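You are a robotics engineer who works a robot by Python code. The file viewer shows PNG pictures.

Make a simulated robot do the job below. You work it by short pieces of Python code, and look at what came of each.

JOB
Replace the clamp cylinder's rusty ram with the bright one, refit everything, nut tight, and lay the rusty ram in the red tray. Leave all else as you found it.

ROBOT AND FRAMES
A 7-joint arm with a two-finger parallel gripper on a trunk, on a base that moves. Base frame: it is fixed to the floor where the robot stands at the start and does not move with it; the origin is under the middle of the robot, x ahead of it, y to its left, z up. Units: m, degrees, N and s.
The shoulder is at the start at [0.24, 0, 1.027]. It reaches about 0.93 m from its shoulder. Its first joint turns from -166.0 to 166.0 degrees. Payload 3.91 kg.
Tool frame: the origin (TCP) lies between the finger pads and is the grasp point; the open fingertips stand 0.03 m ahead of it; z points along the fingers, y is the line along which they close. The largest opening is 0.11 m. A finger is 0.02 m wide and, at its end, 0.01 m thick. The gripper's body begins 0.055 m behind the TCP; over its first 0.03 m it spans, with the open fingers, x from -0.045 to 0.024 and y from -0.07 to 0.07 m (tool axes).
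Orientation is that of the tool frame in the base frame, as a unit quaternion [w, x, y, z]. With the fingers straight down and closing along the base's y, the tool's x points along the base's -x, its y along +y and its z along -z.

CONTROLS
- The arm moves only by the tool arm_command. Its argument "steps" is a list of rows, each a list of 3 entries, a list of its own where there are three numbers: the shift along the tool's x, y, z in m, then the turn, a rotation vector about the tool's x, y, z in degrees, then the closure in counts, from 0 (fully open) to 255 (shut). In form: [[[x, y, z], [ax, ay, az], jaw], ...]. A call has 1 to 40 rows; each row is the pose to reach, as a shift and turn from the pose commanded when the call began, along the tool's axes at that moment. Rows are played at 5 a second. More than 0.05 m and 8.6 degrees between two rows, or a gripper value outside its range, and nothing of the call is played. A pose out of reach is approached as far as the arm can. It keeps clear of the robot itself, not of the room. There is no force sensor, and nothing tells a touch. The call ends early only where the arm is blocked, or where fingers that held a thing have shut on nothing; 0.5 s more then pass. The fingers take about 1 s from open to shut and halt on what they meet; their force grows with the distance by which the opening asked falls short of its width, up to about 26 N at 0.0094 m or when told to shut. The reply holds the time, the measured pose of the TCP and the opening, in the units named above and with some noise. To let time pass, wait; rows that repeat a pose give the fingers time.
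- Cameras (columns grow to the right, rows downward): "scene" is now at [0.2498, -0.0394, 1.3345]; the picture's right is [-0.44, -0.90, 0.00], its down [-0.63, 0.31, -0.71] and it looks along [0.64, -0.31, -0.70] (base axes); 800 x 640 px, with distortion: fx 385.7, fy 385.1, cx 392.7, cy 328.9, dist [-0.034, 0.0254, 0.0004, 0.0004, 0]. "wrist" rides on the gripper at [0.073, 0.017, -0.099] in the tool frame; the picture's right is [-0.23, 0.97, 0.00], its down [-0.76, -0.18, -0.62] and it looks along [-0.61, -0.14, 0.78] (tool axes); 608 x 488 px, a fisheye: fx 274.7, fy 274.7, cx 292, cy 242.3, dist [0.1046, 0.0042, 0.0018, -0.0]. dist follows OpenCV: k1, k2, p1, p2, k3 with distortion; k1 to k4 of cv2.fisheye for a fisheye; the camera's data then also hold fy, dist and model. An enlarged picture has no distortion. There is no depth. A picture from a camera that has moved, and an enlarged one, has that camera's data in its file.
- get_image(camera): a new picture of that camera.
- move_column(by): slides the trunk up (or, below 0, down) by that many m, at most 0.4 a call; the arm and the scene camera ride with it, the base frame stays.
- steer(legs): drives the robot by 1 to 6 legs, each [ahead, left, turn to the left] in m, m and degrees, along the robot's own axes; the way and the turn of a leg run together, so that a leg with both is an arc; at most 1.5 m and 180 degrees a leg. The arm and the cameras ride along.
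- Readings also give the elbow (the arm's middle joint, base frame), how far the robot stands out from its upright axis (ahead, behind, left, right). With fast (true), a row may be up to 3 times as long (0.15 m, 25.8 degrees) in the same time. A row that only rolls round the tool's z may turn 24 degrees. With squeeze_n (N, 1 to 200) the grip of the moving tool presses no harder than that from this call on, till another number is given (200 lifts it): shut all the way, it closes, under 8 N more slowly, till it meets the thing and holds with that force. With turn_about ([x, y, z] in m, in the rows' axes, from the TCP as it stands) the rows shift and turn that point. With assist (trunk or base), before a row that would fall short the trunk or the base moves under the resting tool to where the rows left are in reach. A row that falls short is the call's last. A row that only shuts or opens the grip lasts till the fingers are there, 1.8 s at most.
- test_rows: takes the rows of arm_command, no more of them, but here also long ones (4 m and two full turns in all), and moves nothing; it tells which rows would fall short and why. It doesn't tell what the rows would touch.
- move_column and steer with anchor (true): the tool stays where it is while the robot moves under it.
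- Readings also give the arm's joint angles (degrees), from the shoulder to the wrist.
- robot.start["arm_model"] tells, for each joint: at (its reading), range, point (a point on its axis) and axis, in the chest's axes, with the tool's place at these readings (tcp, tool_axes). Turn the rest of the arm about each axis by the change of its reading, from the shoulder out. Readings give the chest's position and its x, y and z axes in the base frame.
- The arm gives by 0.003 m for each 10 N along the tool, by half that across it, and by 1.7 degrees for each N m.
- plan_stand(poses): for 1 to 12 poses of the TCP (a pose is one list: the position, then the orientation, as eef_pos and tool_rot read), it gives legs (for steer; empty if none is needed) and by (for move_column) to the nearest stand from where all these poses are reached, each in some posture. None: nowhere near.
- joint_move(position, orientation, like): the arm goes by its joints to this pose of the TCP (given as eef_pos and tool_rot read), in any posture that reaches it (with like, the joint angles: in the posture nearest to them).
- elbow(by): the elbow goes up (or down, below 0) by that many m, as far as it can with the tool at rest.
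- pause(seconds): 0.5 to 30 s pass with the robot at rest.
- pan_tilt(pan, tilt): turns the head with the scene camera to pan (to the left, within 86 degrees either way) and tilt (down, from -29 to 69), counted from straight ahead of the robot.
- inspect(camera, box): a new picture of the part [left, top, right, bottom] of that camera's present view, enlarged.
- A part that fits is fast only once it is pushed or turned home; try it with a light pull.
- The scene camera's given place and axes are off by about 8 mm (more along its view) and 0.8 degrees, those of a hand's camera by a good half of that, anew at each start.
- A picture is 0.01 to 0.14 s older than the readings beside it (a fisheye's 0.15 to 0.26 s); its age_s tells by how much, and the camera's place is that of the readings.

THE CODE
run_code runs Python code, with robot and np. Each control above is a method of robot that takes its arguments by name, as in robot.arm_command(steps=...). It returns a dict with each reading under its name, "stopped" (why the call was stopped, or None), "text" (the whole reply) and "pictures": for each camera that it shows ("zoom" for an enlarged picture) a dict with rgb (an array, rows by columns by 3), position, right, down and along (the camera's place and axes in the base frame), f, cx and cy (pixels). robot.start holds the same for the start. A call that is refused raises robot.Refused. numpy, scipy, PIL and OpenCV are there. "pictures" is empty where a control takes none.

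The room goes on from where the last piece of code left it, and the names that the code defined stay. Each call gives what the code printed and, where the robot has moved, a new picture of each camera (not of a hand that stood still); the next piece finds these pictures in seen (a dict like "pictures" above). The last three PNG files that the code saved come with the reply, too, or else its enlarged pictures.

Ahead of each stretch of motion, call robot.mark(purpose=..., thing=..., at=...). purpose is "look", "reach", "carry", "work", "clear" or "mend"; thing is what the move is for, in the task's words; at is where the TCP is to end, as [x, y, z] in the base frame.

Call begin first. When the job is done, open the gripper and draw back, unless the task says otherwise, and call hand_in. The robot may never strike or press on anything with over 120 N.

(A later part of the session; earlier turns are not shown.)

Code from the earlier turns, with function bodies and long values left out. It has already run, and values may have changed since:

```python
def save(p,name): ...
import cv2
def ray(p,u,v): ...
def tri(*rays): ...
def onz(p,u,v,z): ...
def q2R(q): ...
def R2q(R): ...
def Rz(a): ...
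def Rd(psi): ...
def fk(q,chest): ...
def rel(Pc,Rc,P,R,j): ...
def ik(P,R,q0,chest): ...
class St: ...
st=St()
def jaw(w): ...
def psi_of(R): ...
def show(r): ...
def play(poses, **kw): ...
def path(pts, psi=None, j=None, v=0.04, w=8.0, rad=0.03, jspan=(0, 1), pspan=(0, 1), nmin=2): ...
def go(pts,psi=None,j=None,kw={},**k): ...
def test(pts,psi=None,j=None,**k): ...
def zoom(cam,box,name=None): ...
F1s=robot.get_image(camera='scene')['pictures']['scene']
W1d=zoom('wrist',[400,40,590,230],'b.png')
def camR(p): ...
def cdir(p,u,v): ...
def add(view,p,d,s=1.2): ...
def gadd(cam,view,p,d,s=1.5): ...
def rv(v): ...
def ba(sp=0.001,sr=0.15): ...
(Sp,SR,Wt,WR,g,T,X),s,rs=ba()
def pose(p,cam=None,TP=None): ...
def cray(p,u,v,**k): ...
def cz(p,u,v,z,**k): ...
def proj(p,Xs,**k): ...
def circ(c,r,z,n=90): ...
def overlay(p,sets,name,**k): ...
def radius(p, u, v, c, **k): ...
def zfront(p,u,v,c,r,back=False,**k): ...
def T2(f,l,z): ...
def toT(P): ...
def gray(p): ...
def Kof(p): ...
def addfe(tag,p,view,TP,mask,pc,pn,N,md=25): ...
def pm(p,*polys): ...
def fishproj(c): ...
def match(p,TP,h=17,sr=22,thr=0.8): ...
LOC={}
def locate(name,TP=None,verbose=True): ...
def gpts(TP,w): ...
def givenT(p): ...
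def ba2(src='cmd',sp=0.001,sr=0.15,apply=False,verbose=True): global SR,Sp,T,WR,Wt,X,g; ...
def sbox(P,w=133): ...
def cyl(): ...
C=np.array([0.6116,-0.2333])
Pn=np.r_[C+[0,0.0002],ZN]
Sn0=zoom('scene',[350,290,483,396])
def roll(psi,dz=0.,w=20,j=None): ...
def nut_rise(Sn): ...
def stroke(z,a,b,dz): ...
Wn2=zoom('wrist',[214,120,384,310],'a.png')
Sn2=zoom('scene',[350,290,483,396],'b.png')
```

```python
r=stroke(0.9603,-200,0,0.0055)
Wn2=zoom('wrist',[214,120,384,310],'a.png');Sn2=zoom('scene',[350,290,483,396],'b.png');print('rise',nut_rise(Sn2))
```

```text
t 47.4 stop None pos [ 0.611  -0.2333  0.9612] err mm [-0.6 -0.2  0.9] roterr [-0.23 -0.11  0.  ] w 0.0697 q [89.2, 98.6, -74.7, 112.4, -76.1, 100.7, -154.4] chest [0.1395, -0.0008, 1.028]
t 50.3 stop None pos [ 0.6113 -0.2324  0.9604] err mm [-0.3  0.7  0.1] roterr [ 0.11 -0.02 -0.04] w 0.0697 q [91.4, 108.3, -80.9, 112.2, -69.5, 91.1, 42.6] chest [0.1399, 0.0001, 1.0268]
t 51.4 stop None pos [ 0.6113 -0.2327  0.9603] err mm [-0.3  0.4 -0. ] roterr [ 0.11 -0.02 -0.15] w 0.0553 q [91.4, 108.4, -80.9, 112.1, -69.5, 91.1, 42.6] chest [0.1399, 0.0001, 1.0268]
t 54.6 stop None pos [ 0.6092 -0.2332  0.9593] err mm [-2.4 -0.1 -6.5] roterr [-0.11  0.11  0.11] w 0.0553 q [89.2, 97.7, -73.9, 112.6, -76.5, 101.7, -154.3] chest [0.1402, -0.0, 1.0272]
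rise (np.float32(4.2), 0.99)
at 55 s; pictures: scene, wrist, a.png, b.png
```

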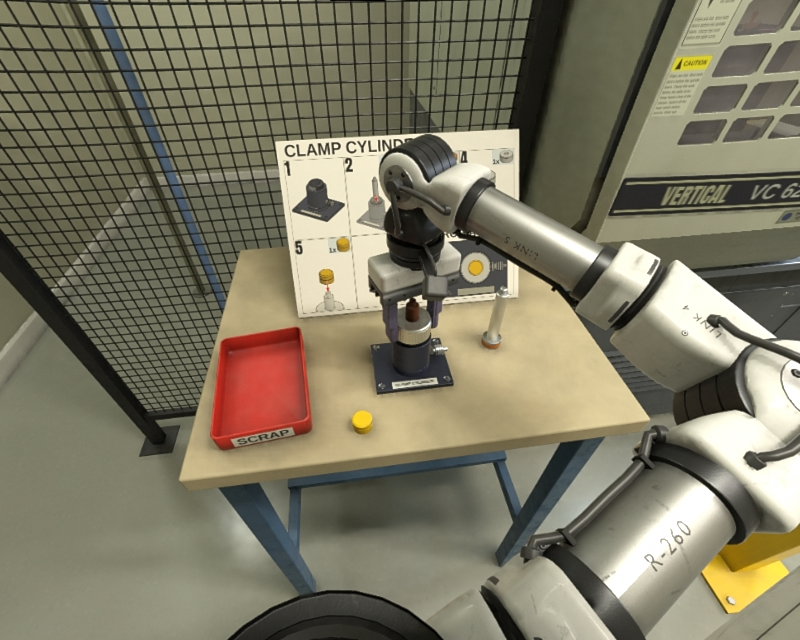

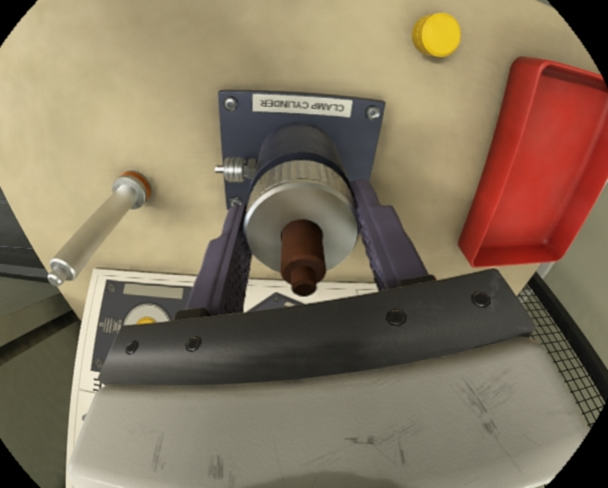

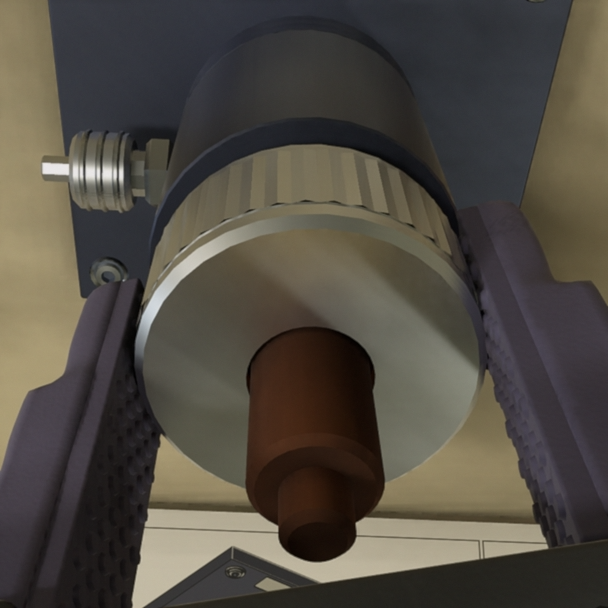

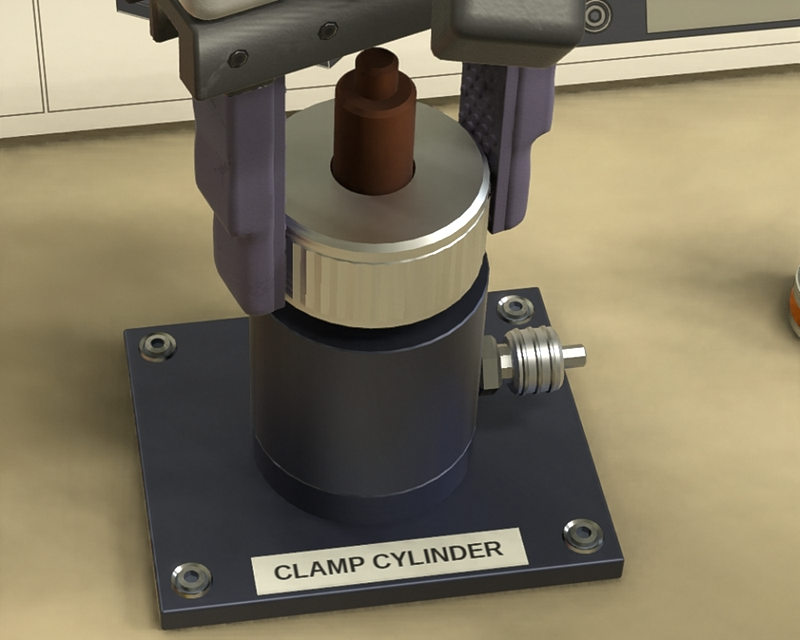

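```python
def pose(p,cam=None,TP=None):
    cam=cam or p['cam']
    if cam=='scene': return Sp,SR
    P,R=TP if TP is not None else (p['cmdP'],p['cmdR'])
    return P+R@Wt,R@WR
tot=1000
for i in range(2):
    r=stroke(0.957+tot/360*.0015,-200,0,0.005);tot+=200
    Wn2=zoom('wrist',[214,120,384,310],'a.png');Sn2=zoom('scene',[350,290,483,396],'b.png');ri=nut_rise(Sn2);print('rise',ri,'expected',tot/360*1.5)
    if abs(ri[0]-tot/360*1.5)>0.5 or ri[1]<0.9 or r['stopped']: break
```

```text
t 55.4 stop None pos [ 0.6118 -0.2339  0.9615] err mm [ 0.2 -0.8  0.3] roterr [-0.11  0.11  0.11] w 0.0694 q [88.9, 97.7, -74.0, 112.1, -76.6, 101.7, -154.5] chest [0.1399, 0.0001, 1.0273]
t 58.3 stop None pos [ 0.6113 -0.2329  0.96  ] err mm [-0.3  0.2 -1.2] roterr [ 0.13  0.09 -0.15] w 0.0694 q [91.3, 108.3, -80.9, 112.2, -69.5, 91.1, 42.8] chest [0.1409, 0.0002, 1.0274]
t 59.8 stop None pos [ 0.6115 -0.2333  0.9597] err mm [-0.1 -0.2 -1.5] roterr [ 0.11 -0.02 -0.04] w 0.0557 q [91.3, 108.3, -81.0, 112.2, -69.6, 91.2, 42.5] chest [0.141, 0.0001, 1.0274]
t 63.0 stop None pos [ 0.6101 -0.233   0.9611] err mm [-1.5  0.1 -5.1] roterr [-0.11  0.11  0.23] w 0.0557 q [90.0, 100.7, -75.8, 112.6, -74.6, 98.7, -155.2] chest [0.1414, -0.0, 1.0272]
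rise (np.float32(5.05), 0.98) expected 5.0
t 63.8 stop None pos [ 0.6109 -0.2335  0.9613] err mm [-0.7 -0.4 -0.7] roterr [-0.11  0.    0.  ] w 0.0699 q [89.8, 100.8, -75.9, 112.2, -74.6, 98.8, -155.1] chest [0.141, 0.0001, 1.0274]
t 66.7 stop None pos [ 0.6114 -0.2326  0.9615] err mm [-0.2  0.5 -0.5] roterr [0.13 0.09 0.08] w 0.0699 q [91.2, 107.9, -80.5, 112.3, -69.8, 91.7, 42.8] chest [0.1409, 0.0002, 1.0274]
t 67.9 stop None pos [ 0.6106 -0.2338  0.9611] err mm [-1.  -0.7 -0.9] roterr [-0.09  0.13 -0.04] w 0.0558 q [91.2, 108.0, -80.6, 112.3, -69.8, 91.7, 42.8] chest [0.1409, -0.0001, 1.0274]
t 71.1 stop None pos [ 0.6098 -0.2328  0.962 ] err mm [-1.8  0.3 -5. ] roterr [ 0.11 -0.11  0.  ] w 0.0558 q [89.9, 100.3, -75.5, 112.5, -74.7, 99.0, -154.9] chest [0.1405, -0.0015, 1.0272]
rise (np.float32(5.82), 0.99) expected 5.833333333333333
at 71 s; pictures: scene, wrist, a.png, b.png
```

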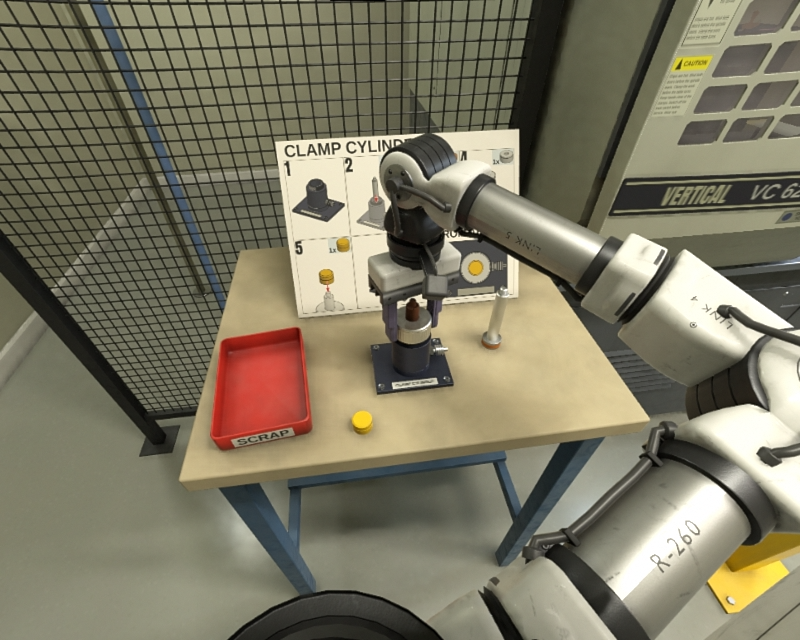

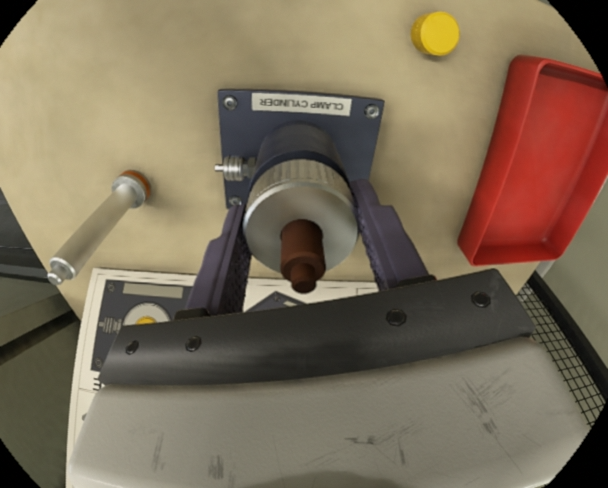

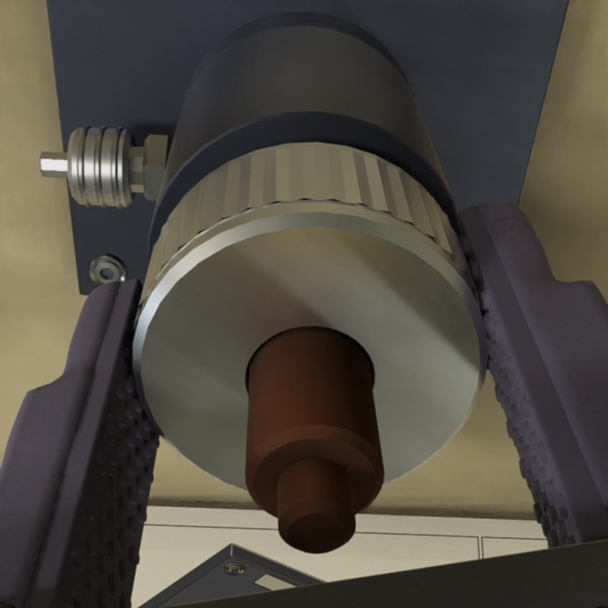

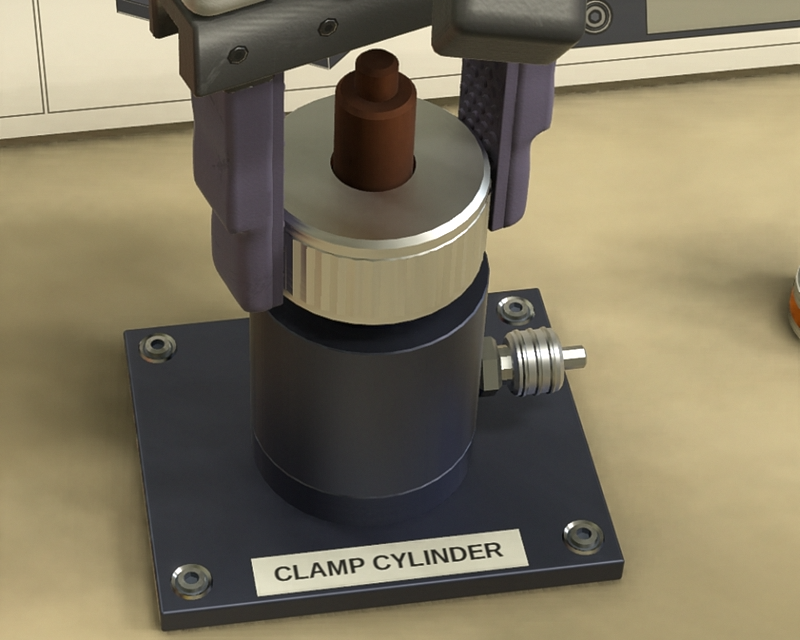

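```python
def nut_rise(Sn):
    def sh(box,m):
        l,t,r_,b=box;M=cv2.matchTemplate(gray(Sn)[t-m:b+10,l-8:r_+8],gray(Sn0)[t:b,l:r_],cv2.TM_CCOEFF_NORMED);_,mx,_,(a,c)=cv2.minMaxLoc(M)
        d=(M[c-1,a]-M[c+1,a])/(2*(M[c-1,a]-2*mx+M[c+1,a])) if 0<c<M.shape[0]-1 else 0
        return c+d-m,mx
    a=sh((340,192,405,214),60);b=sh((260,535,520,590),10)
    return round(float(-(a[0]-b[0])/3.1),2),round(a[1],2)
for i in range(4):
    r=stroke(0.957+tot/360*.0015,-200,0,0.005);tot+=200
    Wn2=zoom('wrist',[214,120,384,310],'a.png');Sn2=zoom('scene',[350,290,483,396],'b.png');ri=nut_rise(Sn2);print('rise',ri,'expected',tot/360*1.5,tot)
    if abs(ri[0]-tot/360*1.5)>0.5 or ri[1]<0.9 or r['stopped']: break
```

```text
t 71.8 stop None pos [ 0.6115 -0.233   0.9623] err mm [-0.1  0.1 -0.5] roterr [ 0.11 -0.11  0.11] w 0.0698 q [89.7, 100.3, -75.5, 112.2, -74.8, 99.1, -155.0] chest [0.1393, -0.0005, 1.0273]
t 74.6 stop None pos [ 0.6105 -0.2333  0.9621] err mm [-1.1 -0.2 -0.7] roterr [0.13 0.09 0.19] w 0.0698 q [91.6, 109.2, -81.0, 112.2, -68.7, 90.7, 42.1] chest [0.1396, 0.0013, 1.0268]
t 75.9 stop None pos [ 0.6104 -0.2336  0.9618] err mm [-1.2 -0.5 -1. ] roterr [0.13 0.09 0.08] w 0.0556 q [91.6, 109.3, -81.1, 112.2, -68.7, 90.6, 42.2] chest [0.1396, 0.0013, 1.0268]
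t 79.1 stop None pos [ 0.6103 -0.2332  0.9671] err mm [-1.3 -0.1 -0.7] roterr [0.34 0.11 0.11] w 0.0556 q [88.9, 98.3, -73.6, 111.7, -75.7, 101.9, -154.6] chest [0.1399, 0.0004, 1.0281]
rise (10.62, 0.99) expected 6.666666666666667 1600
at 79 s; pictures: scene, wrist, a.png, b.png
```

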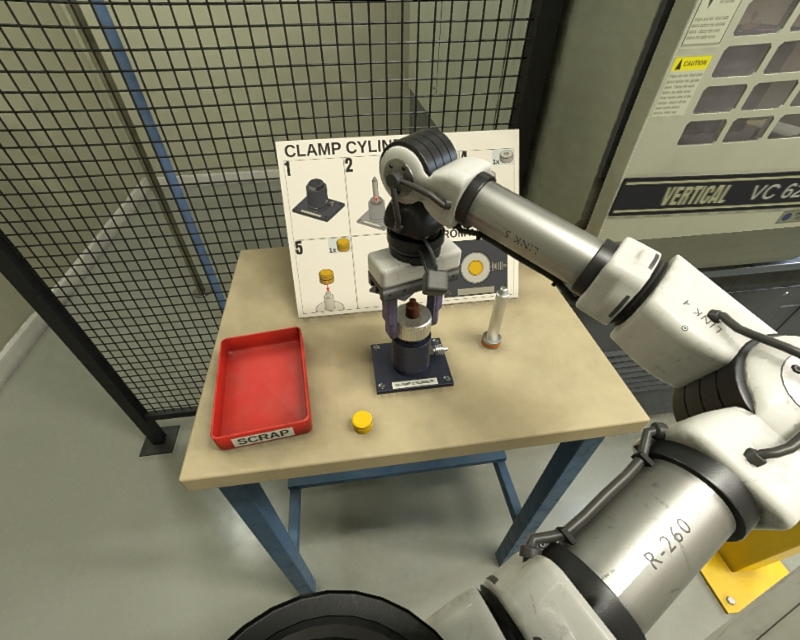

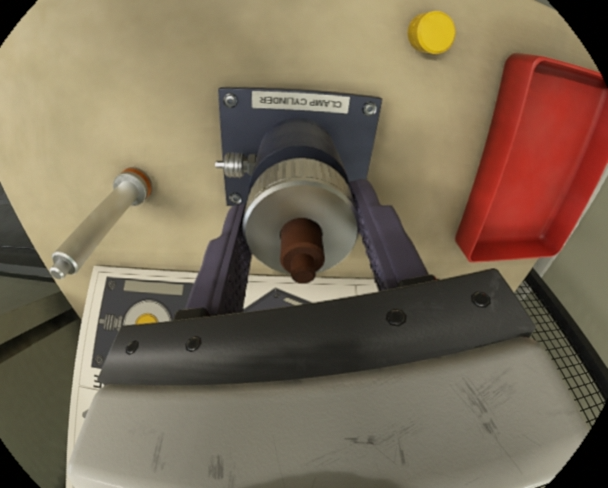

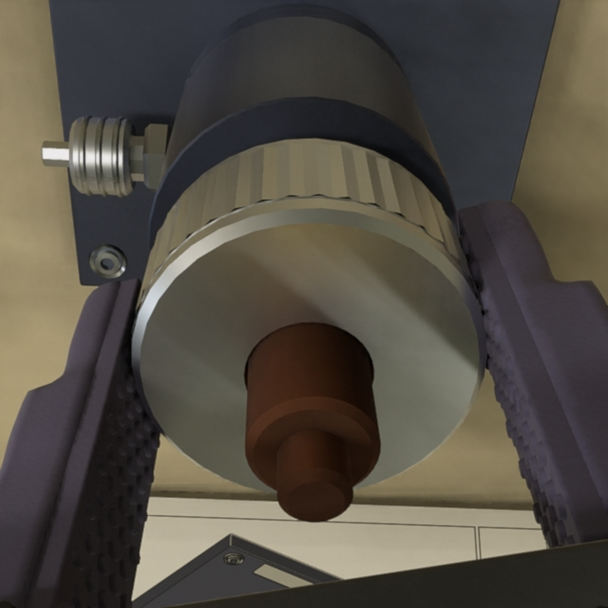

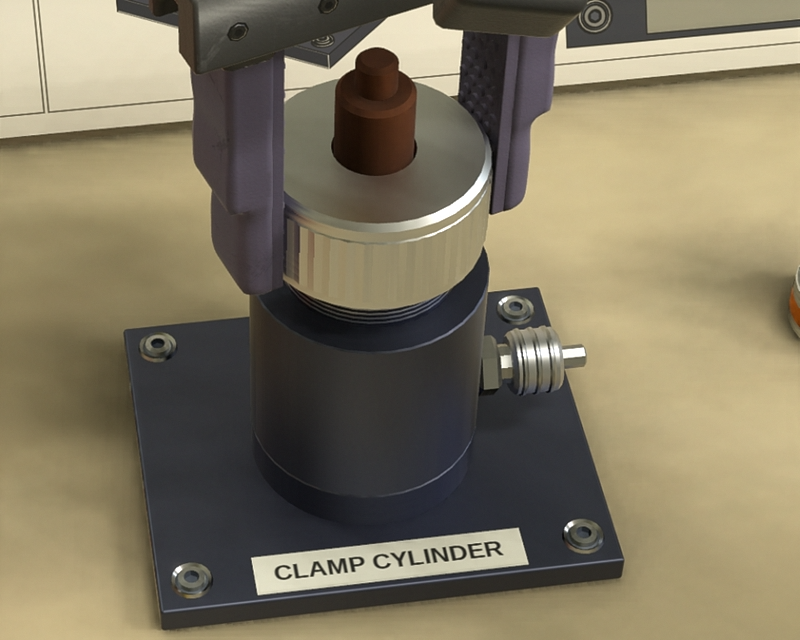

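```python
Wnfree=Wn2
Pnut=T2(-0.097,-0.015,0.8835)
robot.mark(purpose='carry',thing='nut',at=list(Pnut))
r=go([[Pn[0],Pn[1],1.036]],v=0.014,psi=-20)
Wn3=zoom('wrist',[214,120,384,310],'a.png');Sn3=zoom('scene',[350,262,483,368],'b.png')
```

```text
t 81.1 stop None pos [ 0.6118 -0.2322  1.0361] err mm [0.2 0.9 0.1] roterr [ 0.21 -0.15 -0.15] w 0.0556 q [89.7, 109.1, -71.2, 106.5, -65.8, 101.4, -137.5] chest [0.1391, 0.0016, 1.0266]
at 81 s; pictures: scene, wrist, a.png, b.png
```

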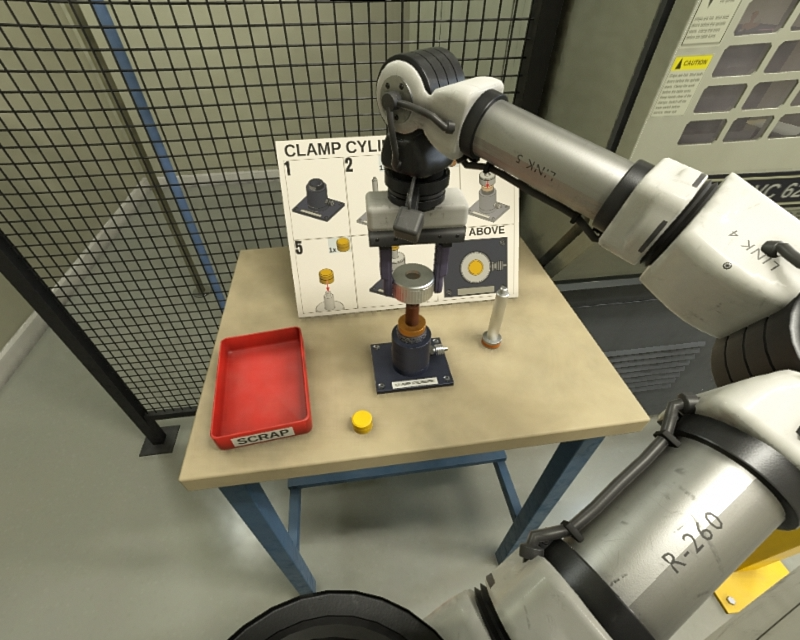

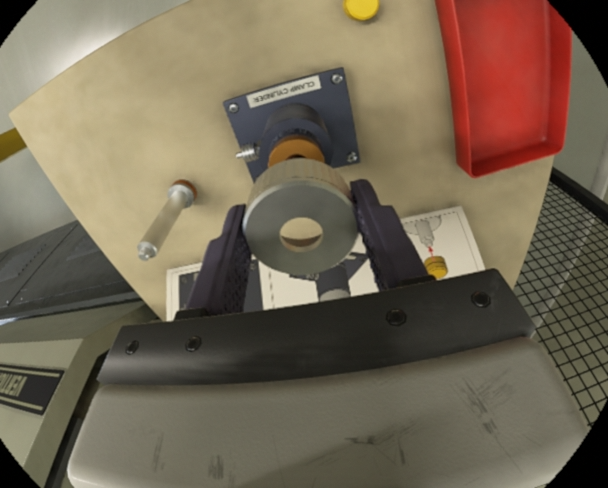

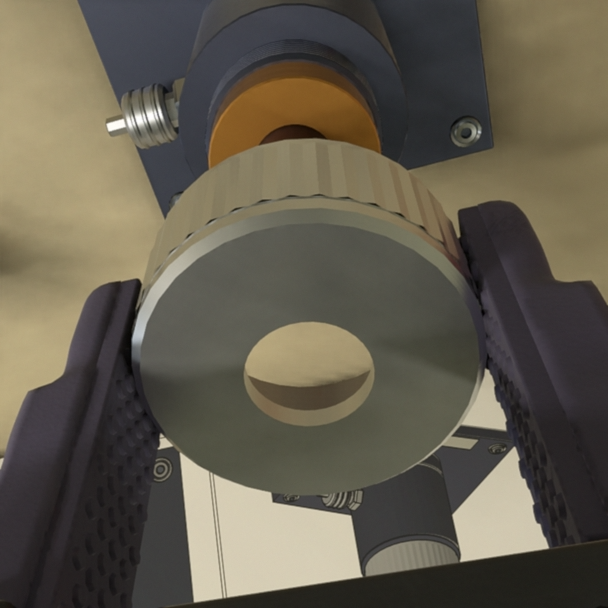

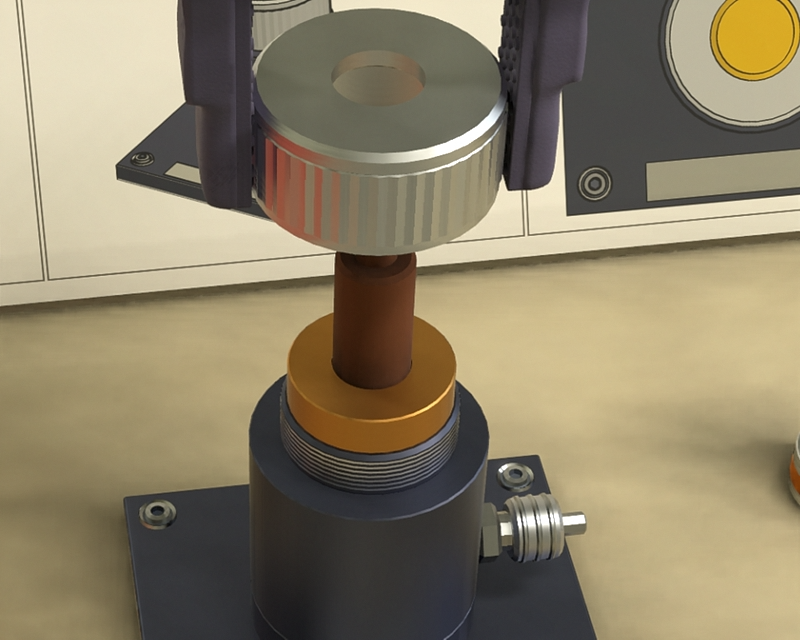

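```python
print('gland',radius(Sn3,287.5,368,C),radius(Sn3,456.5,368,C),'top',zfront(Sn3,372,421,C,.0205),'bottom',zfront(Sn3,371,452,C,.0205),'neck',radius(Sn3,280,415,C),'neck bottom',zfront(Sn3,370,494,C,.0225),'body top',zfront(Sn3,370,519,C,.03),'nut bottom',zfront(Sn3,377,255,C,.0283),'nut top',radius(Sn3,379,78,C))
Pnut[2]=0.882
r=go([T2(-0.06,-0.009,1.032),Pnut+[0,0,0.09],Pnut],v=0.03,rad=0.04,psi=-20)
Snutdown=zoom('scene',sbox(Pnut-[0,0,.01]),'a.png');Wx=zoom('wrist',[214,120,384,310],'b.png')
```

```text
gland (-0.0202, 0.9453) (0.0207, 0.9475) top 0.9475 bottom 0.9371 neck (-0.0221, 0.9294) neck bottom 0.9247 body top 0.9239 nut bottom 1.0054 nut top (-0.0006, 1.0317)
t 83.5 stop None pos [ 0.5134 -0.2177  0.8815] err mm [-1.3 -0.1 -0.5] roterr [ 0.21 -0.15 -0.15] w 0.0556 q [105.4, 96.7, -82.5, 132.4, -79.9, 90.9, -132.5] chest [0.1399, -0.0004, 1.0287]
at 83 s; pictures: scene, wrist, a.png, b.png
```

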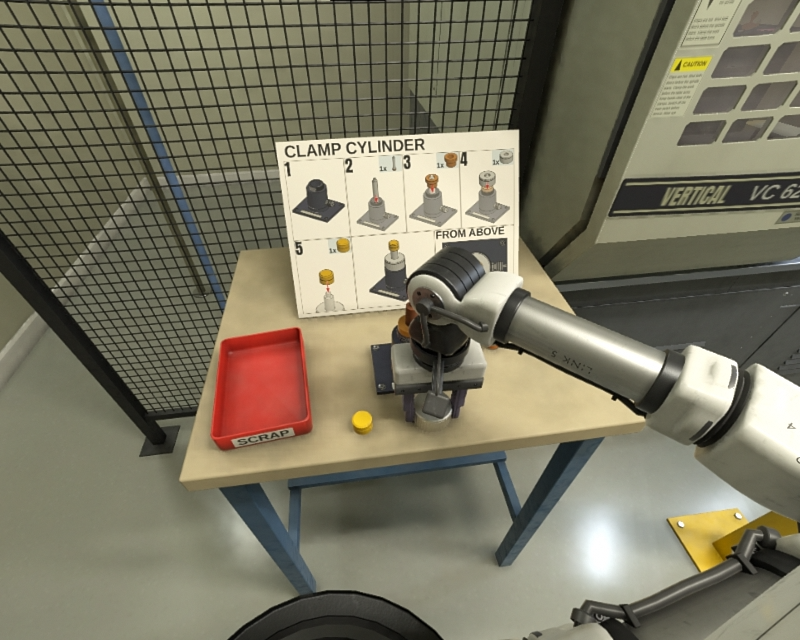

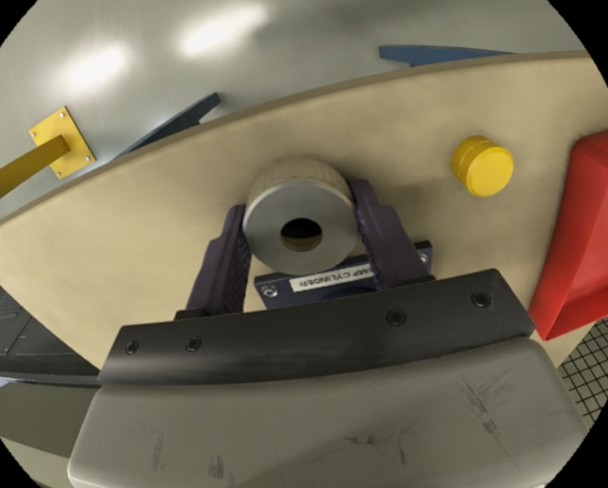

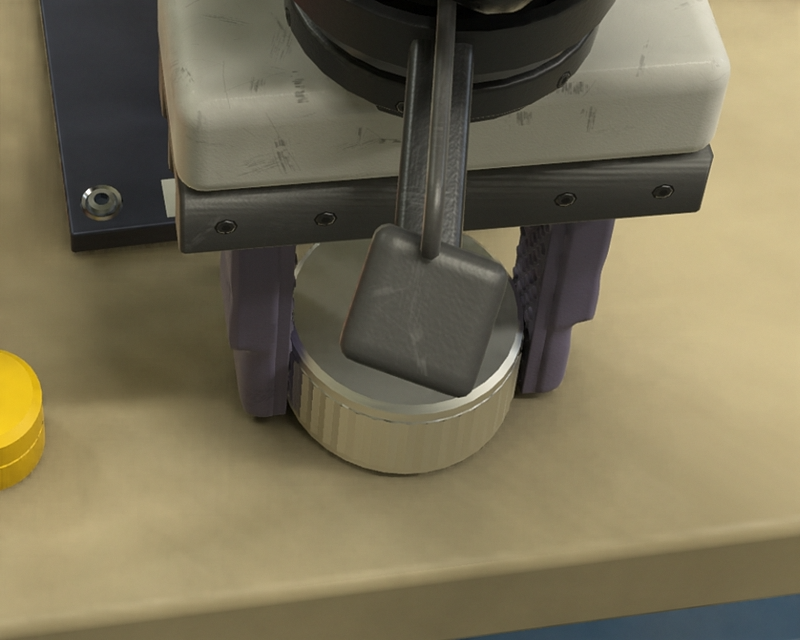

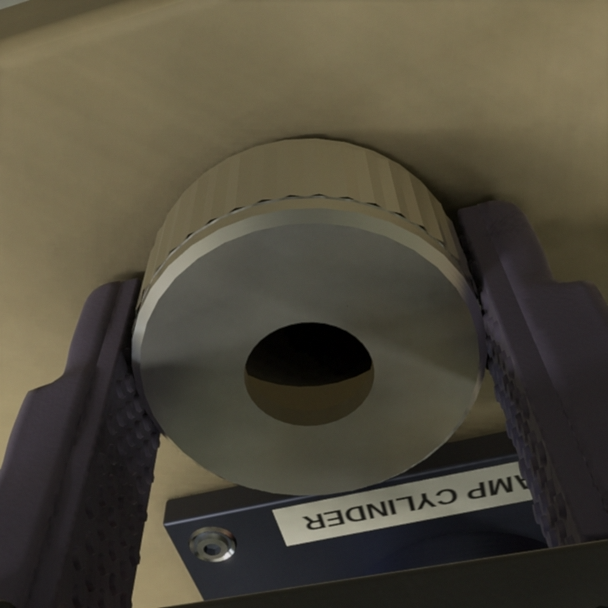

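```python
robot.mark(purpose='clear',thing='nut',at=list(Pnut))
play([(st.P,st.R,jaw(0.072))])
Wnrel=zoom('wrist',[214,120,384,310],'c.png')
ZG=0.969
robot.mark(purpose='reach',thing='bronze gland',at=[*C,ZG])
r=go([Pnut+[0,0,0.10],T2(-0.055,-0.008,1.042),[*C,1.042],[*C,ZG]],psi=-40,j=jaw(0.06),rad=[0.04,0.03,0.025],pspan=(0.15,0.8),jspan=(0.3,0.6),v=0.035)
S9=zoom('scene',[350,262,483,368],'a.png');W9=zoom('wrist',[214,120,384,310],'b.png')
T9=locate('W9')
print(proj(S9,gpts(T9,.06)))
```

```text
t 84.0 stop None pos [ 0.5134 -0.2176  0.8816] err mm [-1.3 -0.  -0.4] roterr [ 0.21 -0.15 -0.15] w 0.0725 q [105.4, 96.7, -82.6, 132.4, -79.9, 90.8, -132.5] chest [0.1398, -0.0003, 1.0288]
t 86.7 stop None pos [ 0.6134 -0.2331  0.9673] err mm [ 1.8  0.2 -1.7] roterr [ 0.04  0.11 -0.13] w 0.0599 q [91.1, 107.8, -79.4, 111.7, -69.6, 92.8, -117.1] chest [0.1393, -0.0001, 1.0263]
W9 n 30 / 30 {'p': 12, 'b': 3, 'l': 14, 'r': 1, 't': 0} rms 0.27 dP mm [ 0.96  0.18 -0.38] dR [ 0.13  0.11 -0.21] sd [0.15 0.14 0.24] | given [ 0.8  3.  -2.6] [ 0.07 -0.03 -0.03]
[[146.2847 105.0377]
 [239.8965 119.4708]
 [473.754  155.5271]
 [572.5831 170.7646]
 [237.6837 391.0083]
 [482.451  434.2684]
 [257.2676 340.4108]
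 [496.7321 381.6613]]
at 87 s; pictures: scene, wrist, c.png, a.png, b.png
```

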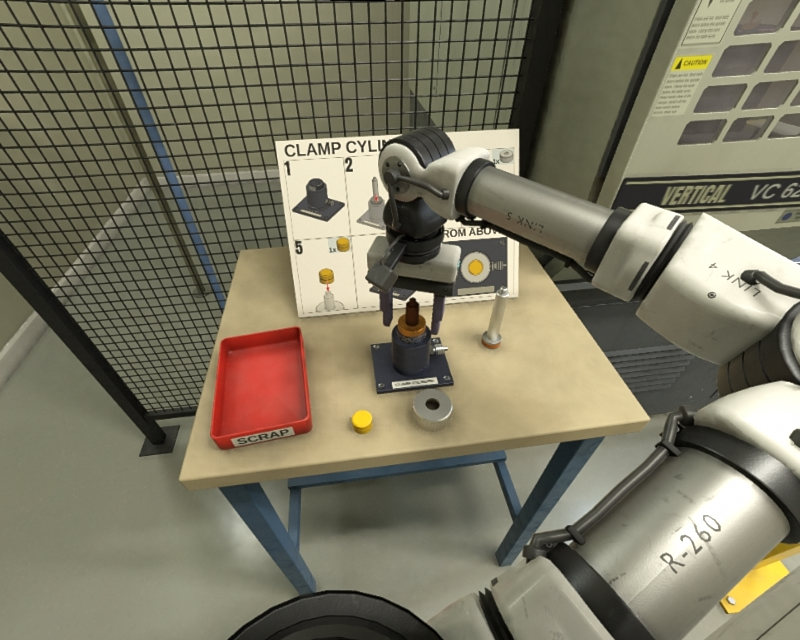

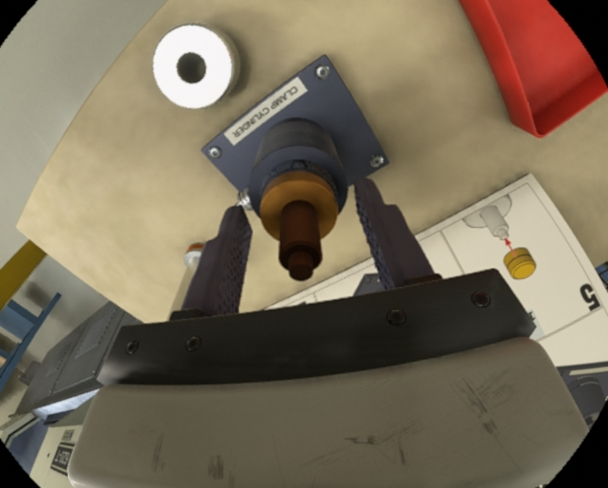

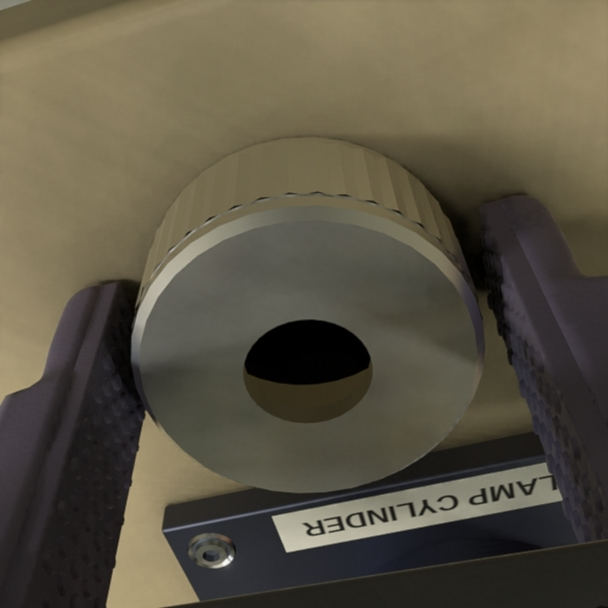

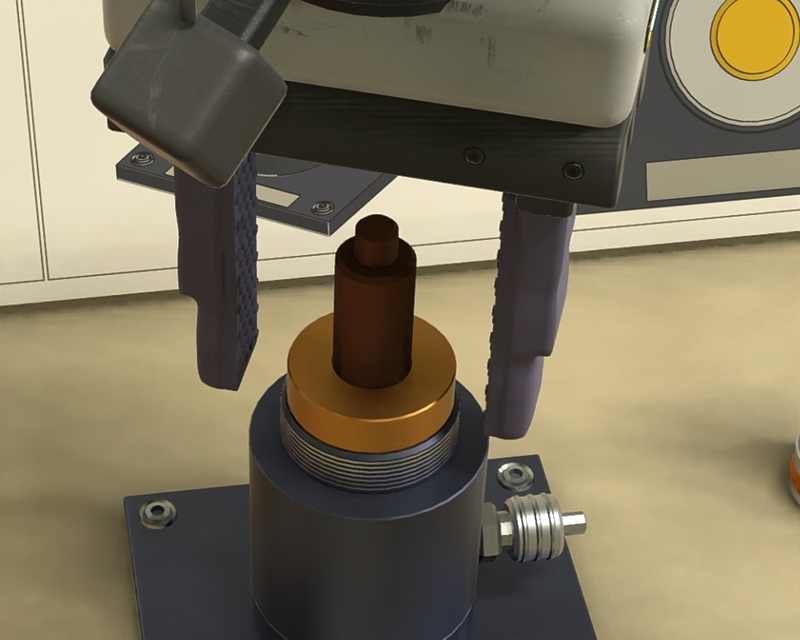

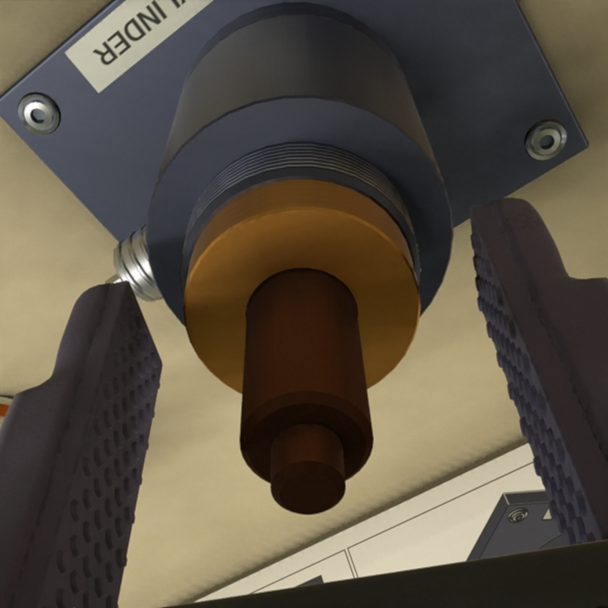

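```python
gadd('S','W9',S9,dict(C=(474,155),D=(573,170.5)),1)
Pg=np.r_[C+[-0.0004,0],ZG+0.0003]
robot.mark(purpose='work',thing='bronze gland',at=[*C,1.055])
r=play([(Pg,st.R,jaw(0.05)),(Pg,st.R,255)])
Wg0=zoom('wrist',[214,120,384,310],'c.png');Tg0=locate('gland grip')
if 0.037<r['width']<0.042:
    r=go([[*C,1.008]],v=0.01)
    zoom('scene',[350,262,483,368],'a.png');Wg1=zoom('wrist',[214,120,384,310],'b.png');Tg1=locate('gland up')
```

```text
t 87.7 stop None pos [ 0.6115 -0.2337  0.9687] err mm [ 0.3 -0.4 -0.6] roterr [ 0.    0.   -0.13] w 0.0399 q [91.2, 107.8, -79.3, 111.8, -69.5, 92.8, -117.0] chest [0.1393, -0.0001, 1.0263]
gland grip n 31 / 31 {'p': 12, 'b': 3, 'l': 15, 'r': 1, 't': 0} rms 0.32 dP mm [ 0.6   0.23 -0.55] dR [ 0.1   0.07 -0.25] sd [0.15 0.14 0.25] | given [-1.2  2.5 -3.1] [ 0.04  0.05 -0.17]
t 89.6 stop None pos [ 0.6109 -0.2328  1.0081] err mm [-0.7  0.5  0.1] roterr [-0.11  0.04 -0.13] w 0.0399 q [90.9, 110.2, -75.6, 108.9, -66.1, 96.3, -118.0] chest [0.1394, -0.0001, 1.0263]
gland up n 36 / 36 {'p': 12, 'b': 3, 'l': 16, 'r': 5, 't': 0} rms 0.3 dP mm [1.26 0.08 0.28] dR [ 0.13  0.13 -0.26] sd [0.25 0.13 0.28] | given [-0.4  1.9 -2.9] [ 0.04  0.02 -0.18]
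at 90 s; pictures: scene, wrist, c.png, a.png, b.png
```

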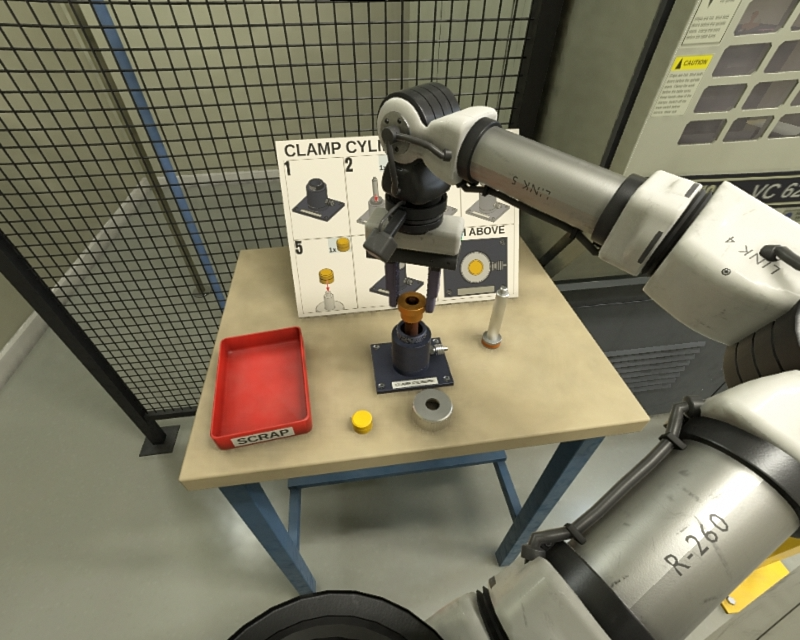

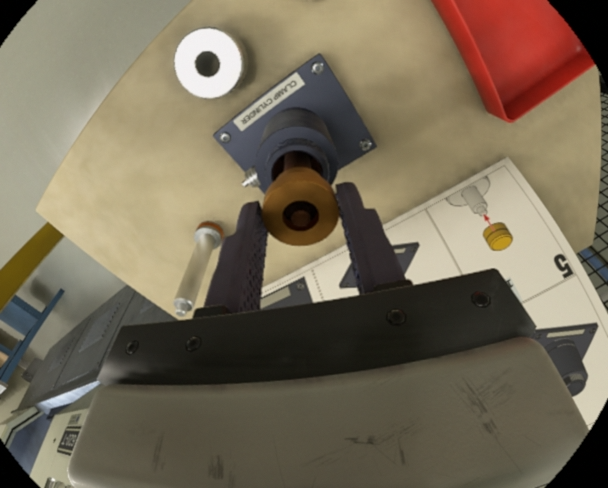

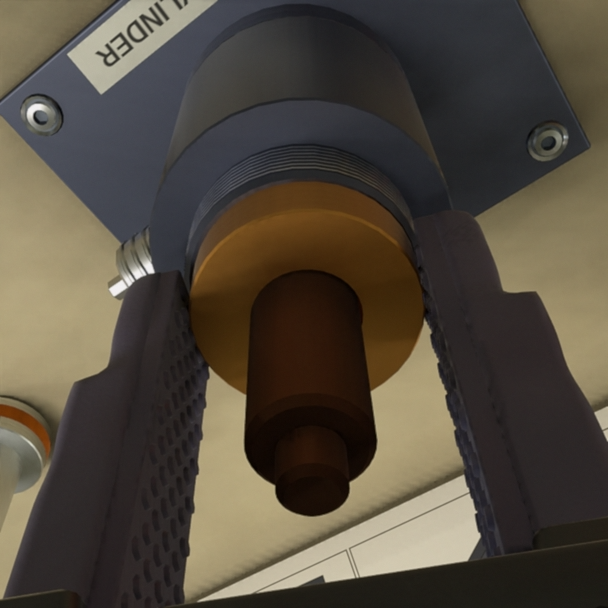

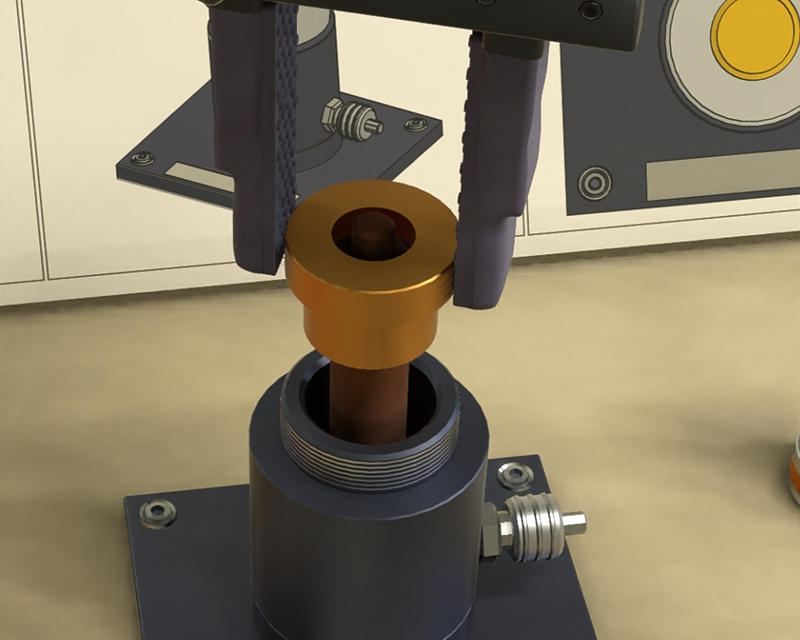

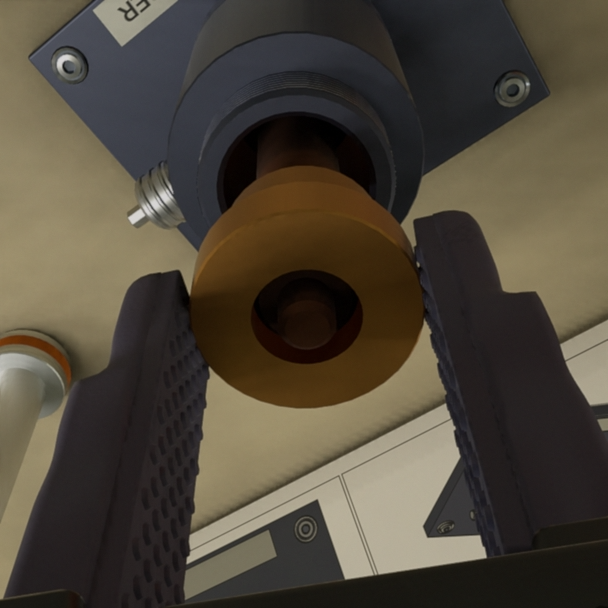

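```python
Sg1=zoom('scene',[350,262,483,368])
Cg=Tg1[0][:2]+(C-Tg0[0][:2])
print(radius(Sg1,304,325,Cg),radius(Sg1,437,325,Cg));zb=zfront(Sg1,370,369,Cg,.0158);zt=zfront(Sg1,372,292,Cg,.0205);print(zb,zt,'bore',radius(Sg1,305,400,C),radius(Sg1,436,400,C),'chamfer',radius(Sg1,297,397,C))
goff=Tg1[0][2]-zb;print('gland bottom below TCP',goff)
ZT=0.8505
Pgl=T2(-0.09,-0.115,ZT+goff-0.0003)
zc=0.991+goff+0.012
robot.mark(purpose='carry',thing='bronze gland',at=list(Pgl))
r=go([[*C,zc+0.008],T2(-0.055,-0.07,zc+0.004),Pgl+[0,0,0.08],Pgl],v=0.028,rad=[0.014,0.04,0.04],psi=-50,pspan=(0.25,0.8))
Sgdown=zoom('scene',sbox(Pgl-[0,0,.02]),'a.png');Wx=zoom('wrist',[214,120,384,310],'b.png')
```

```text
(-0.016, 0.9584) (0.0157, 0.9599)
0.959 0.9871 bore (-0.0159, 0.9344) (0.0163, 0.9361) chamfer (-0.0179, 0.9355)
gland bottom below TCP 0.049282931669263896
t 92.6 stop None pos [ 0.4877 -0.3151  0.9002] err mm [-2.8 -0.2  0.7] roterr [ 0.16 -0.2   0.2 ] w 0.0399 q [113.7, 96.6, -81.3, 122.3, -79.6, 93.5, -120.6] chest [0.1405, -0.0012, 1.0279]
at 93 s; pictures: scene, wrist, a.png, b.png
```

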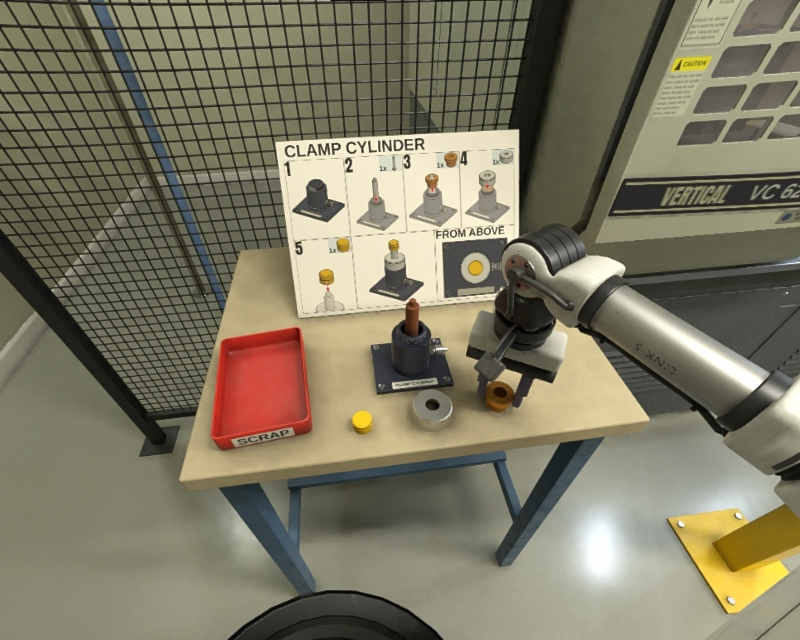

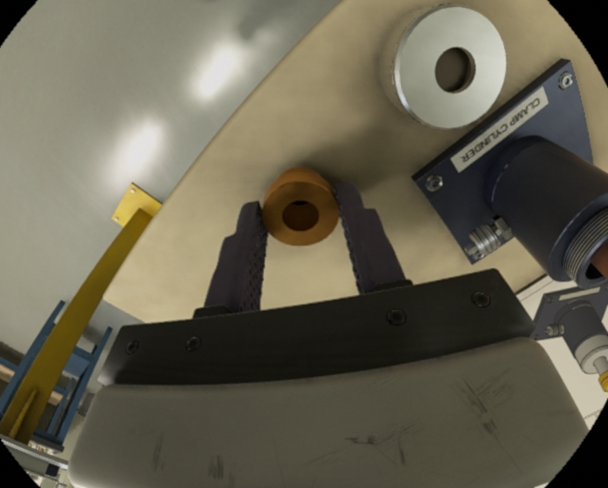

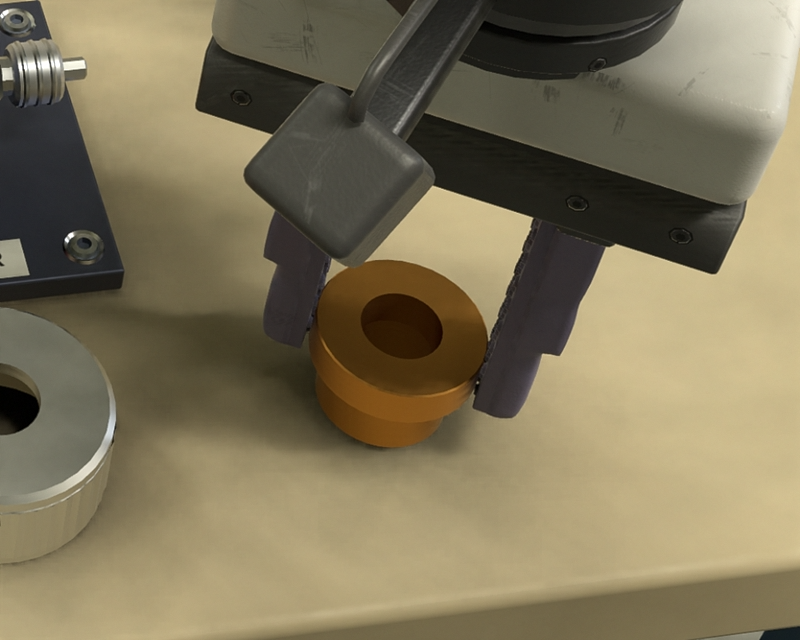

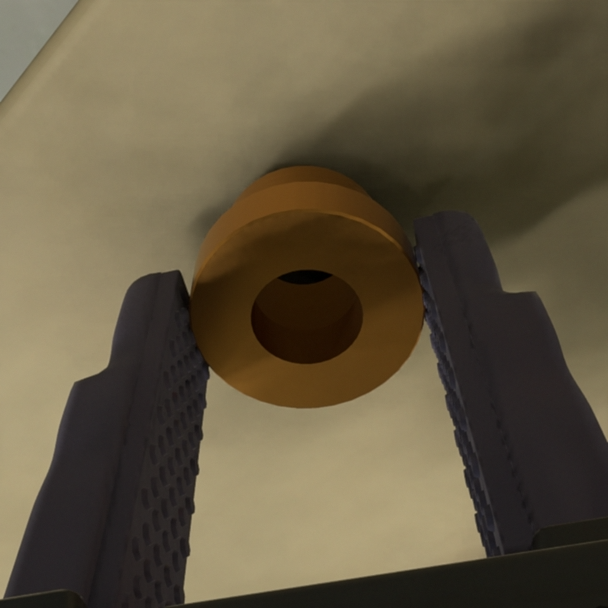

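```python
St_=zoom('scene',[185,320,345,455],'a.png')
Sr=zoom('scene',[350,280,483,386],'b.png')
W1d['cam']='wrist'
def rrect(c,a,hl,hw,z,r=0.01):
    pts=[]
    for sx,sy,a0 in((1,1,0),(-1,1,90),(-1,-1,180),(1,-1,270)):
        for t in np.radians(np.linspace(a0,a0+90,6)): pts.append([sx*(hl-r)+r*np.cos(t),sy*(hw-r)+r*np.sin(t)])
    pts=np.array(pts+[pts[0]]);s=np.r_[0,np.cumsum(np.linalg.norm(np.diff(pts,axis=0),axis=1))];u=np.linspace(0,s[-1],300)
    q=np.c_[np.interp(u,s,pts[:,0]),np.interp(u,s,pts[:,1]),np.zeros(300)]
    return q@Rz(a).T+np.r_[c,z]
for z in (0.875,0.88,0.885):
    print(z,[cz(W1d,*uv,z,TP=LOC['W1']['T'])[:2] for uv in((238,399),(103,72),(478,203))],[cz(F1s,*uv,z)[:2] for uv in((301.5,327.5),(311.5,420),(221.5,339))])
```

```text
0.875 [array([ 0.7479, -0.0856]), array([ 0.5632, -0.0474]), array([0.7778, 0.0392])] [array([ 0.7497, -0.095 ]), array([ 0.5648, -0.0563]), array([0.7815, 0.0336])]
0.88 [array([ 0.7449, -0.0874]), array([ 0.5635, -0.0498]), array([0.7743, 0.0353])] [array([ 0.7443, -0.0944]), array([ 0.5614, -0.056 ]), array([0.7757, 0.0329])]
0.885 [array([ 0.7419, -0.0891]), array([ 0.5638, -0.0522]), array([0.7708, 0.0313])] [array([ 0.7388, -0.0937]), array([ 0.5579, -0.0558]), array([0.7699, 0.0322])]
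at 93 s; pictures: a.png, b.png
```

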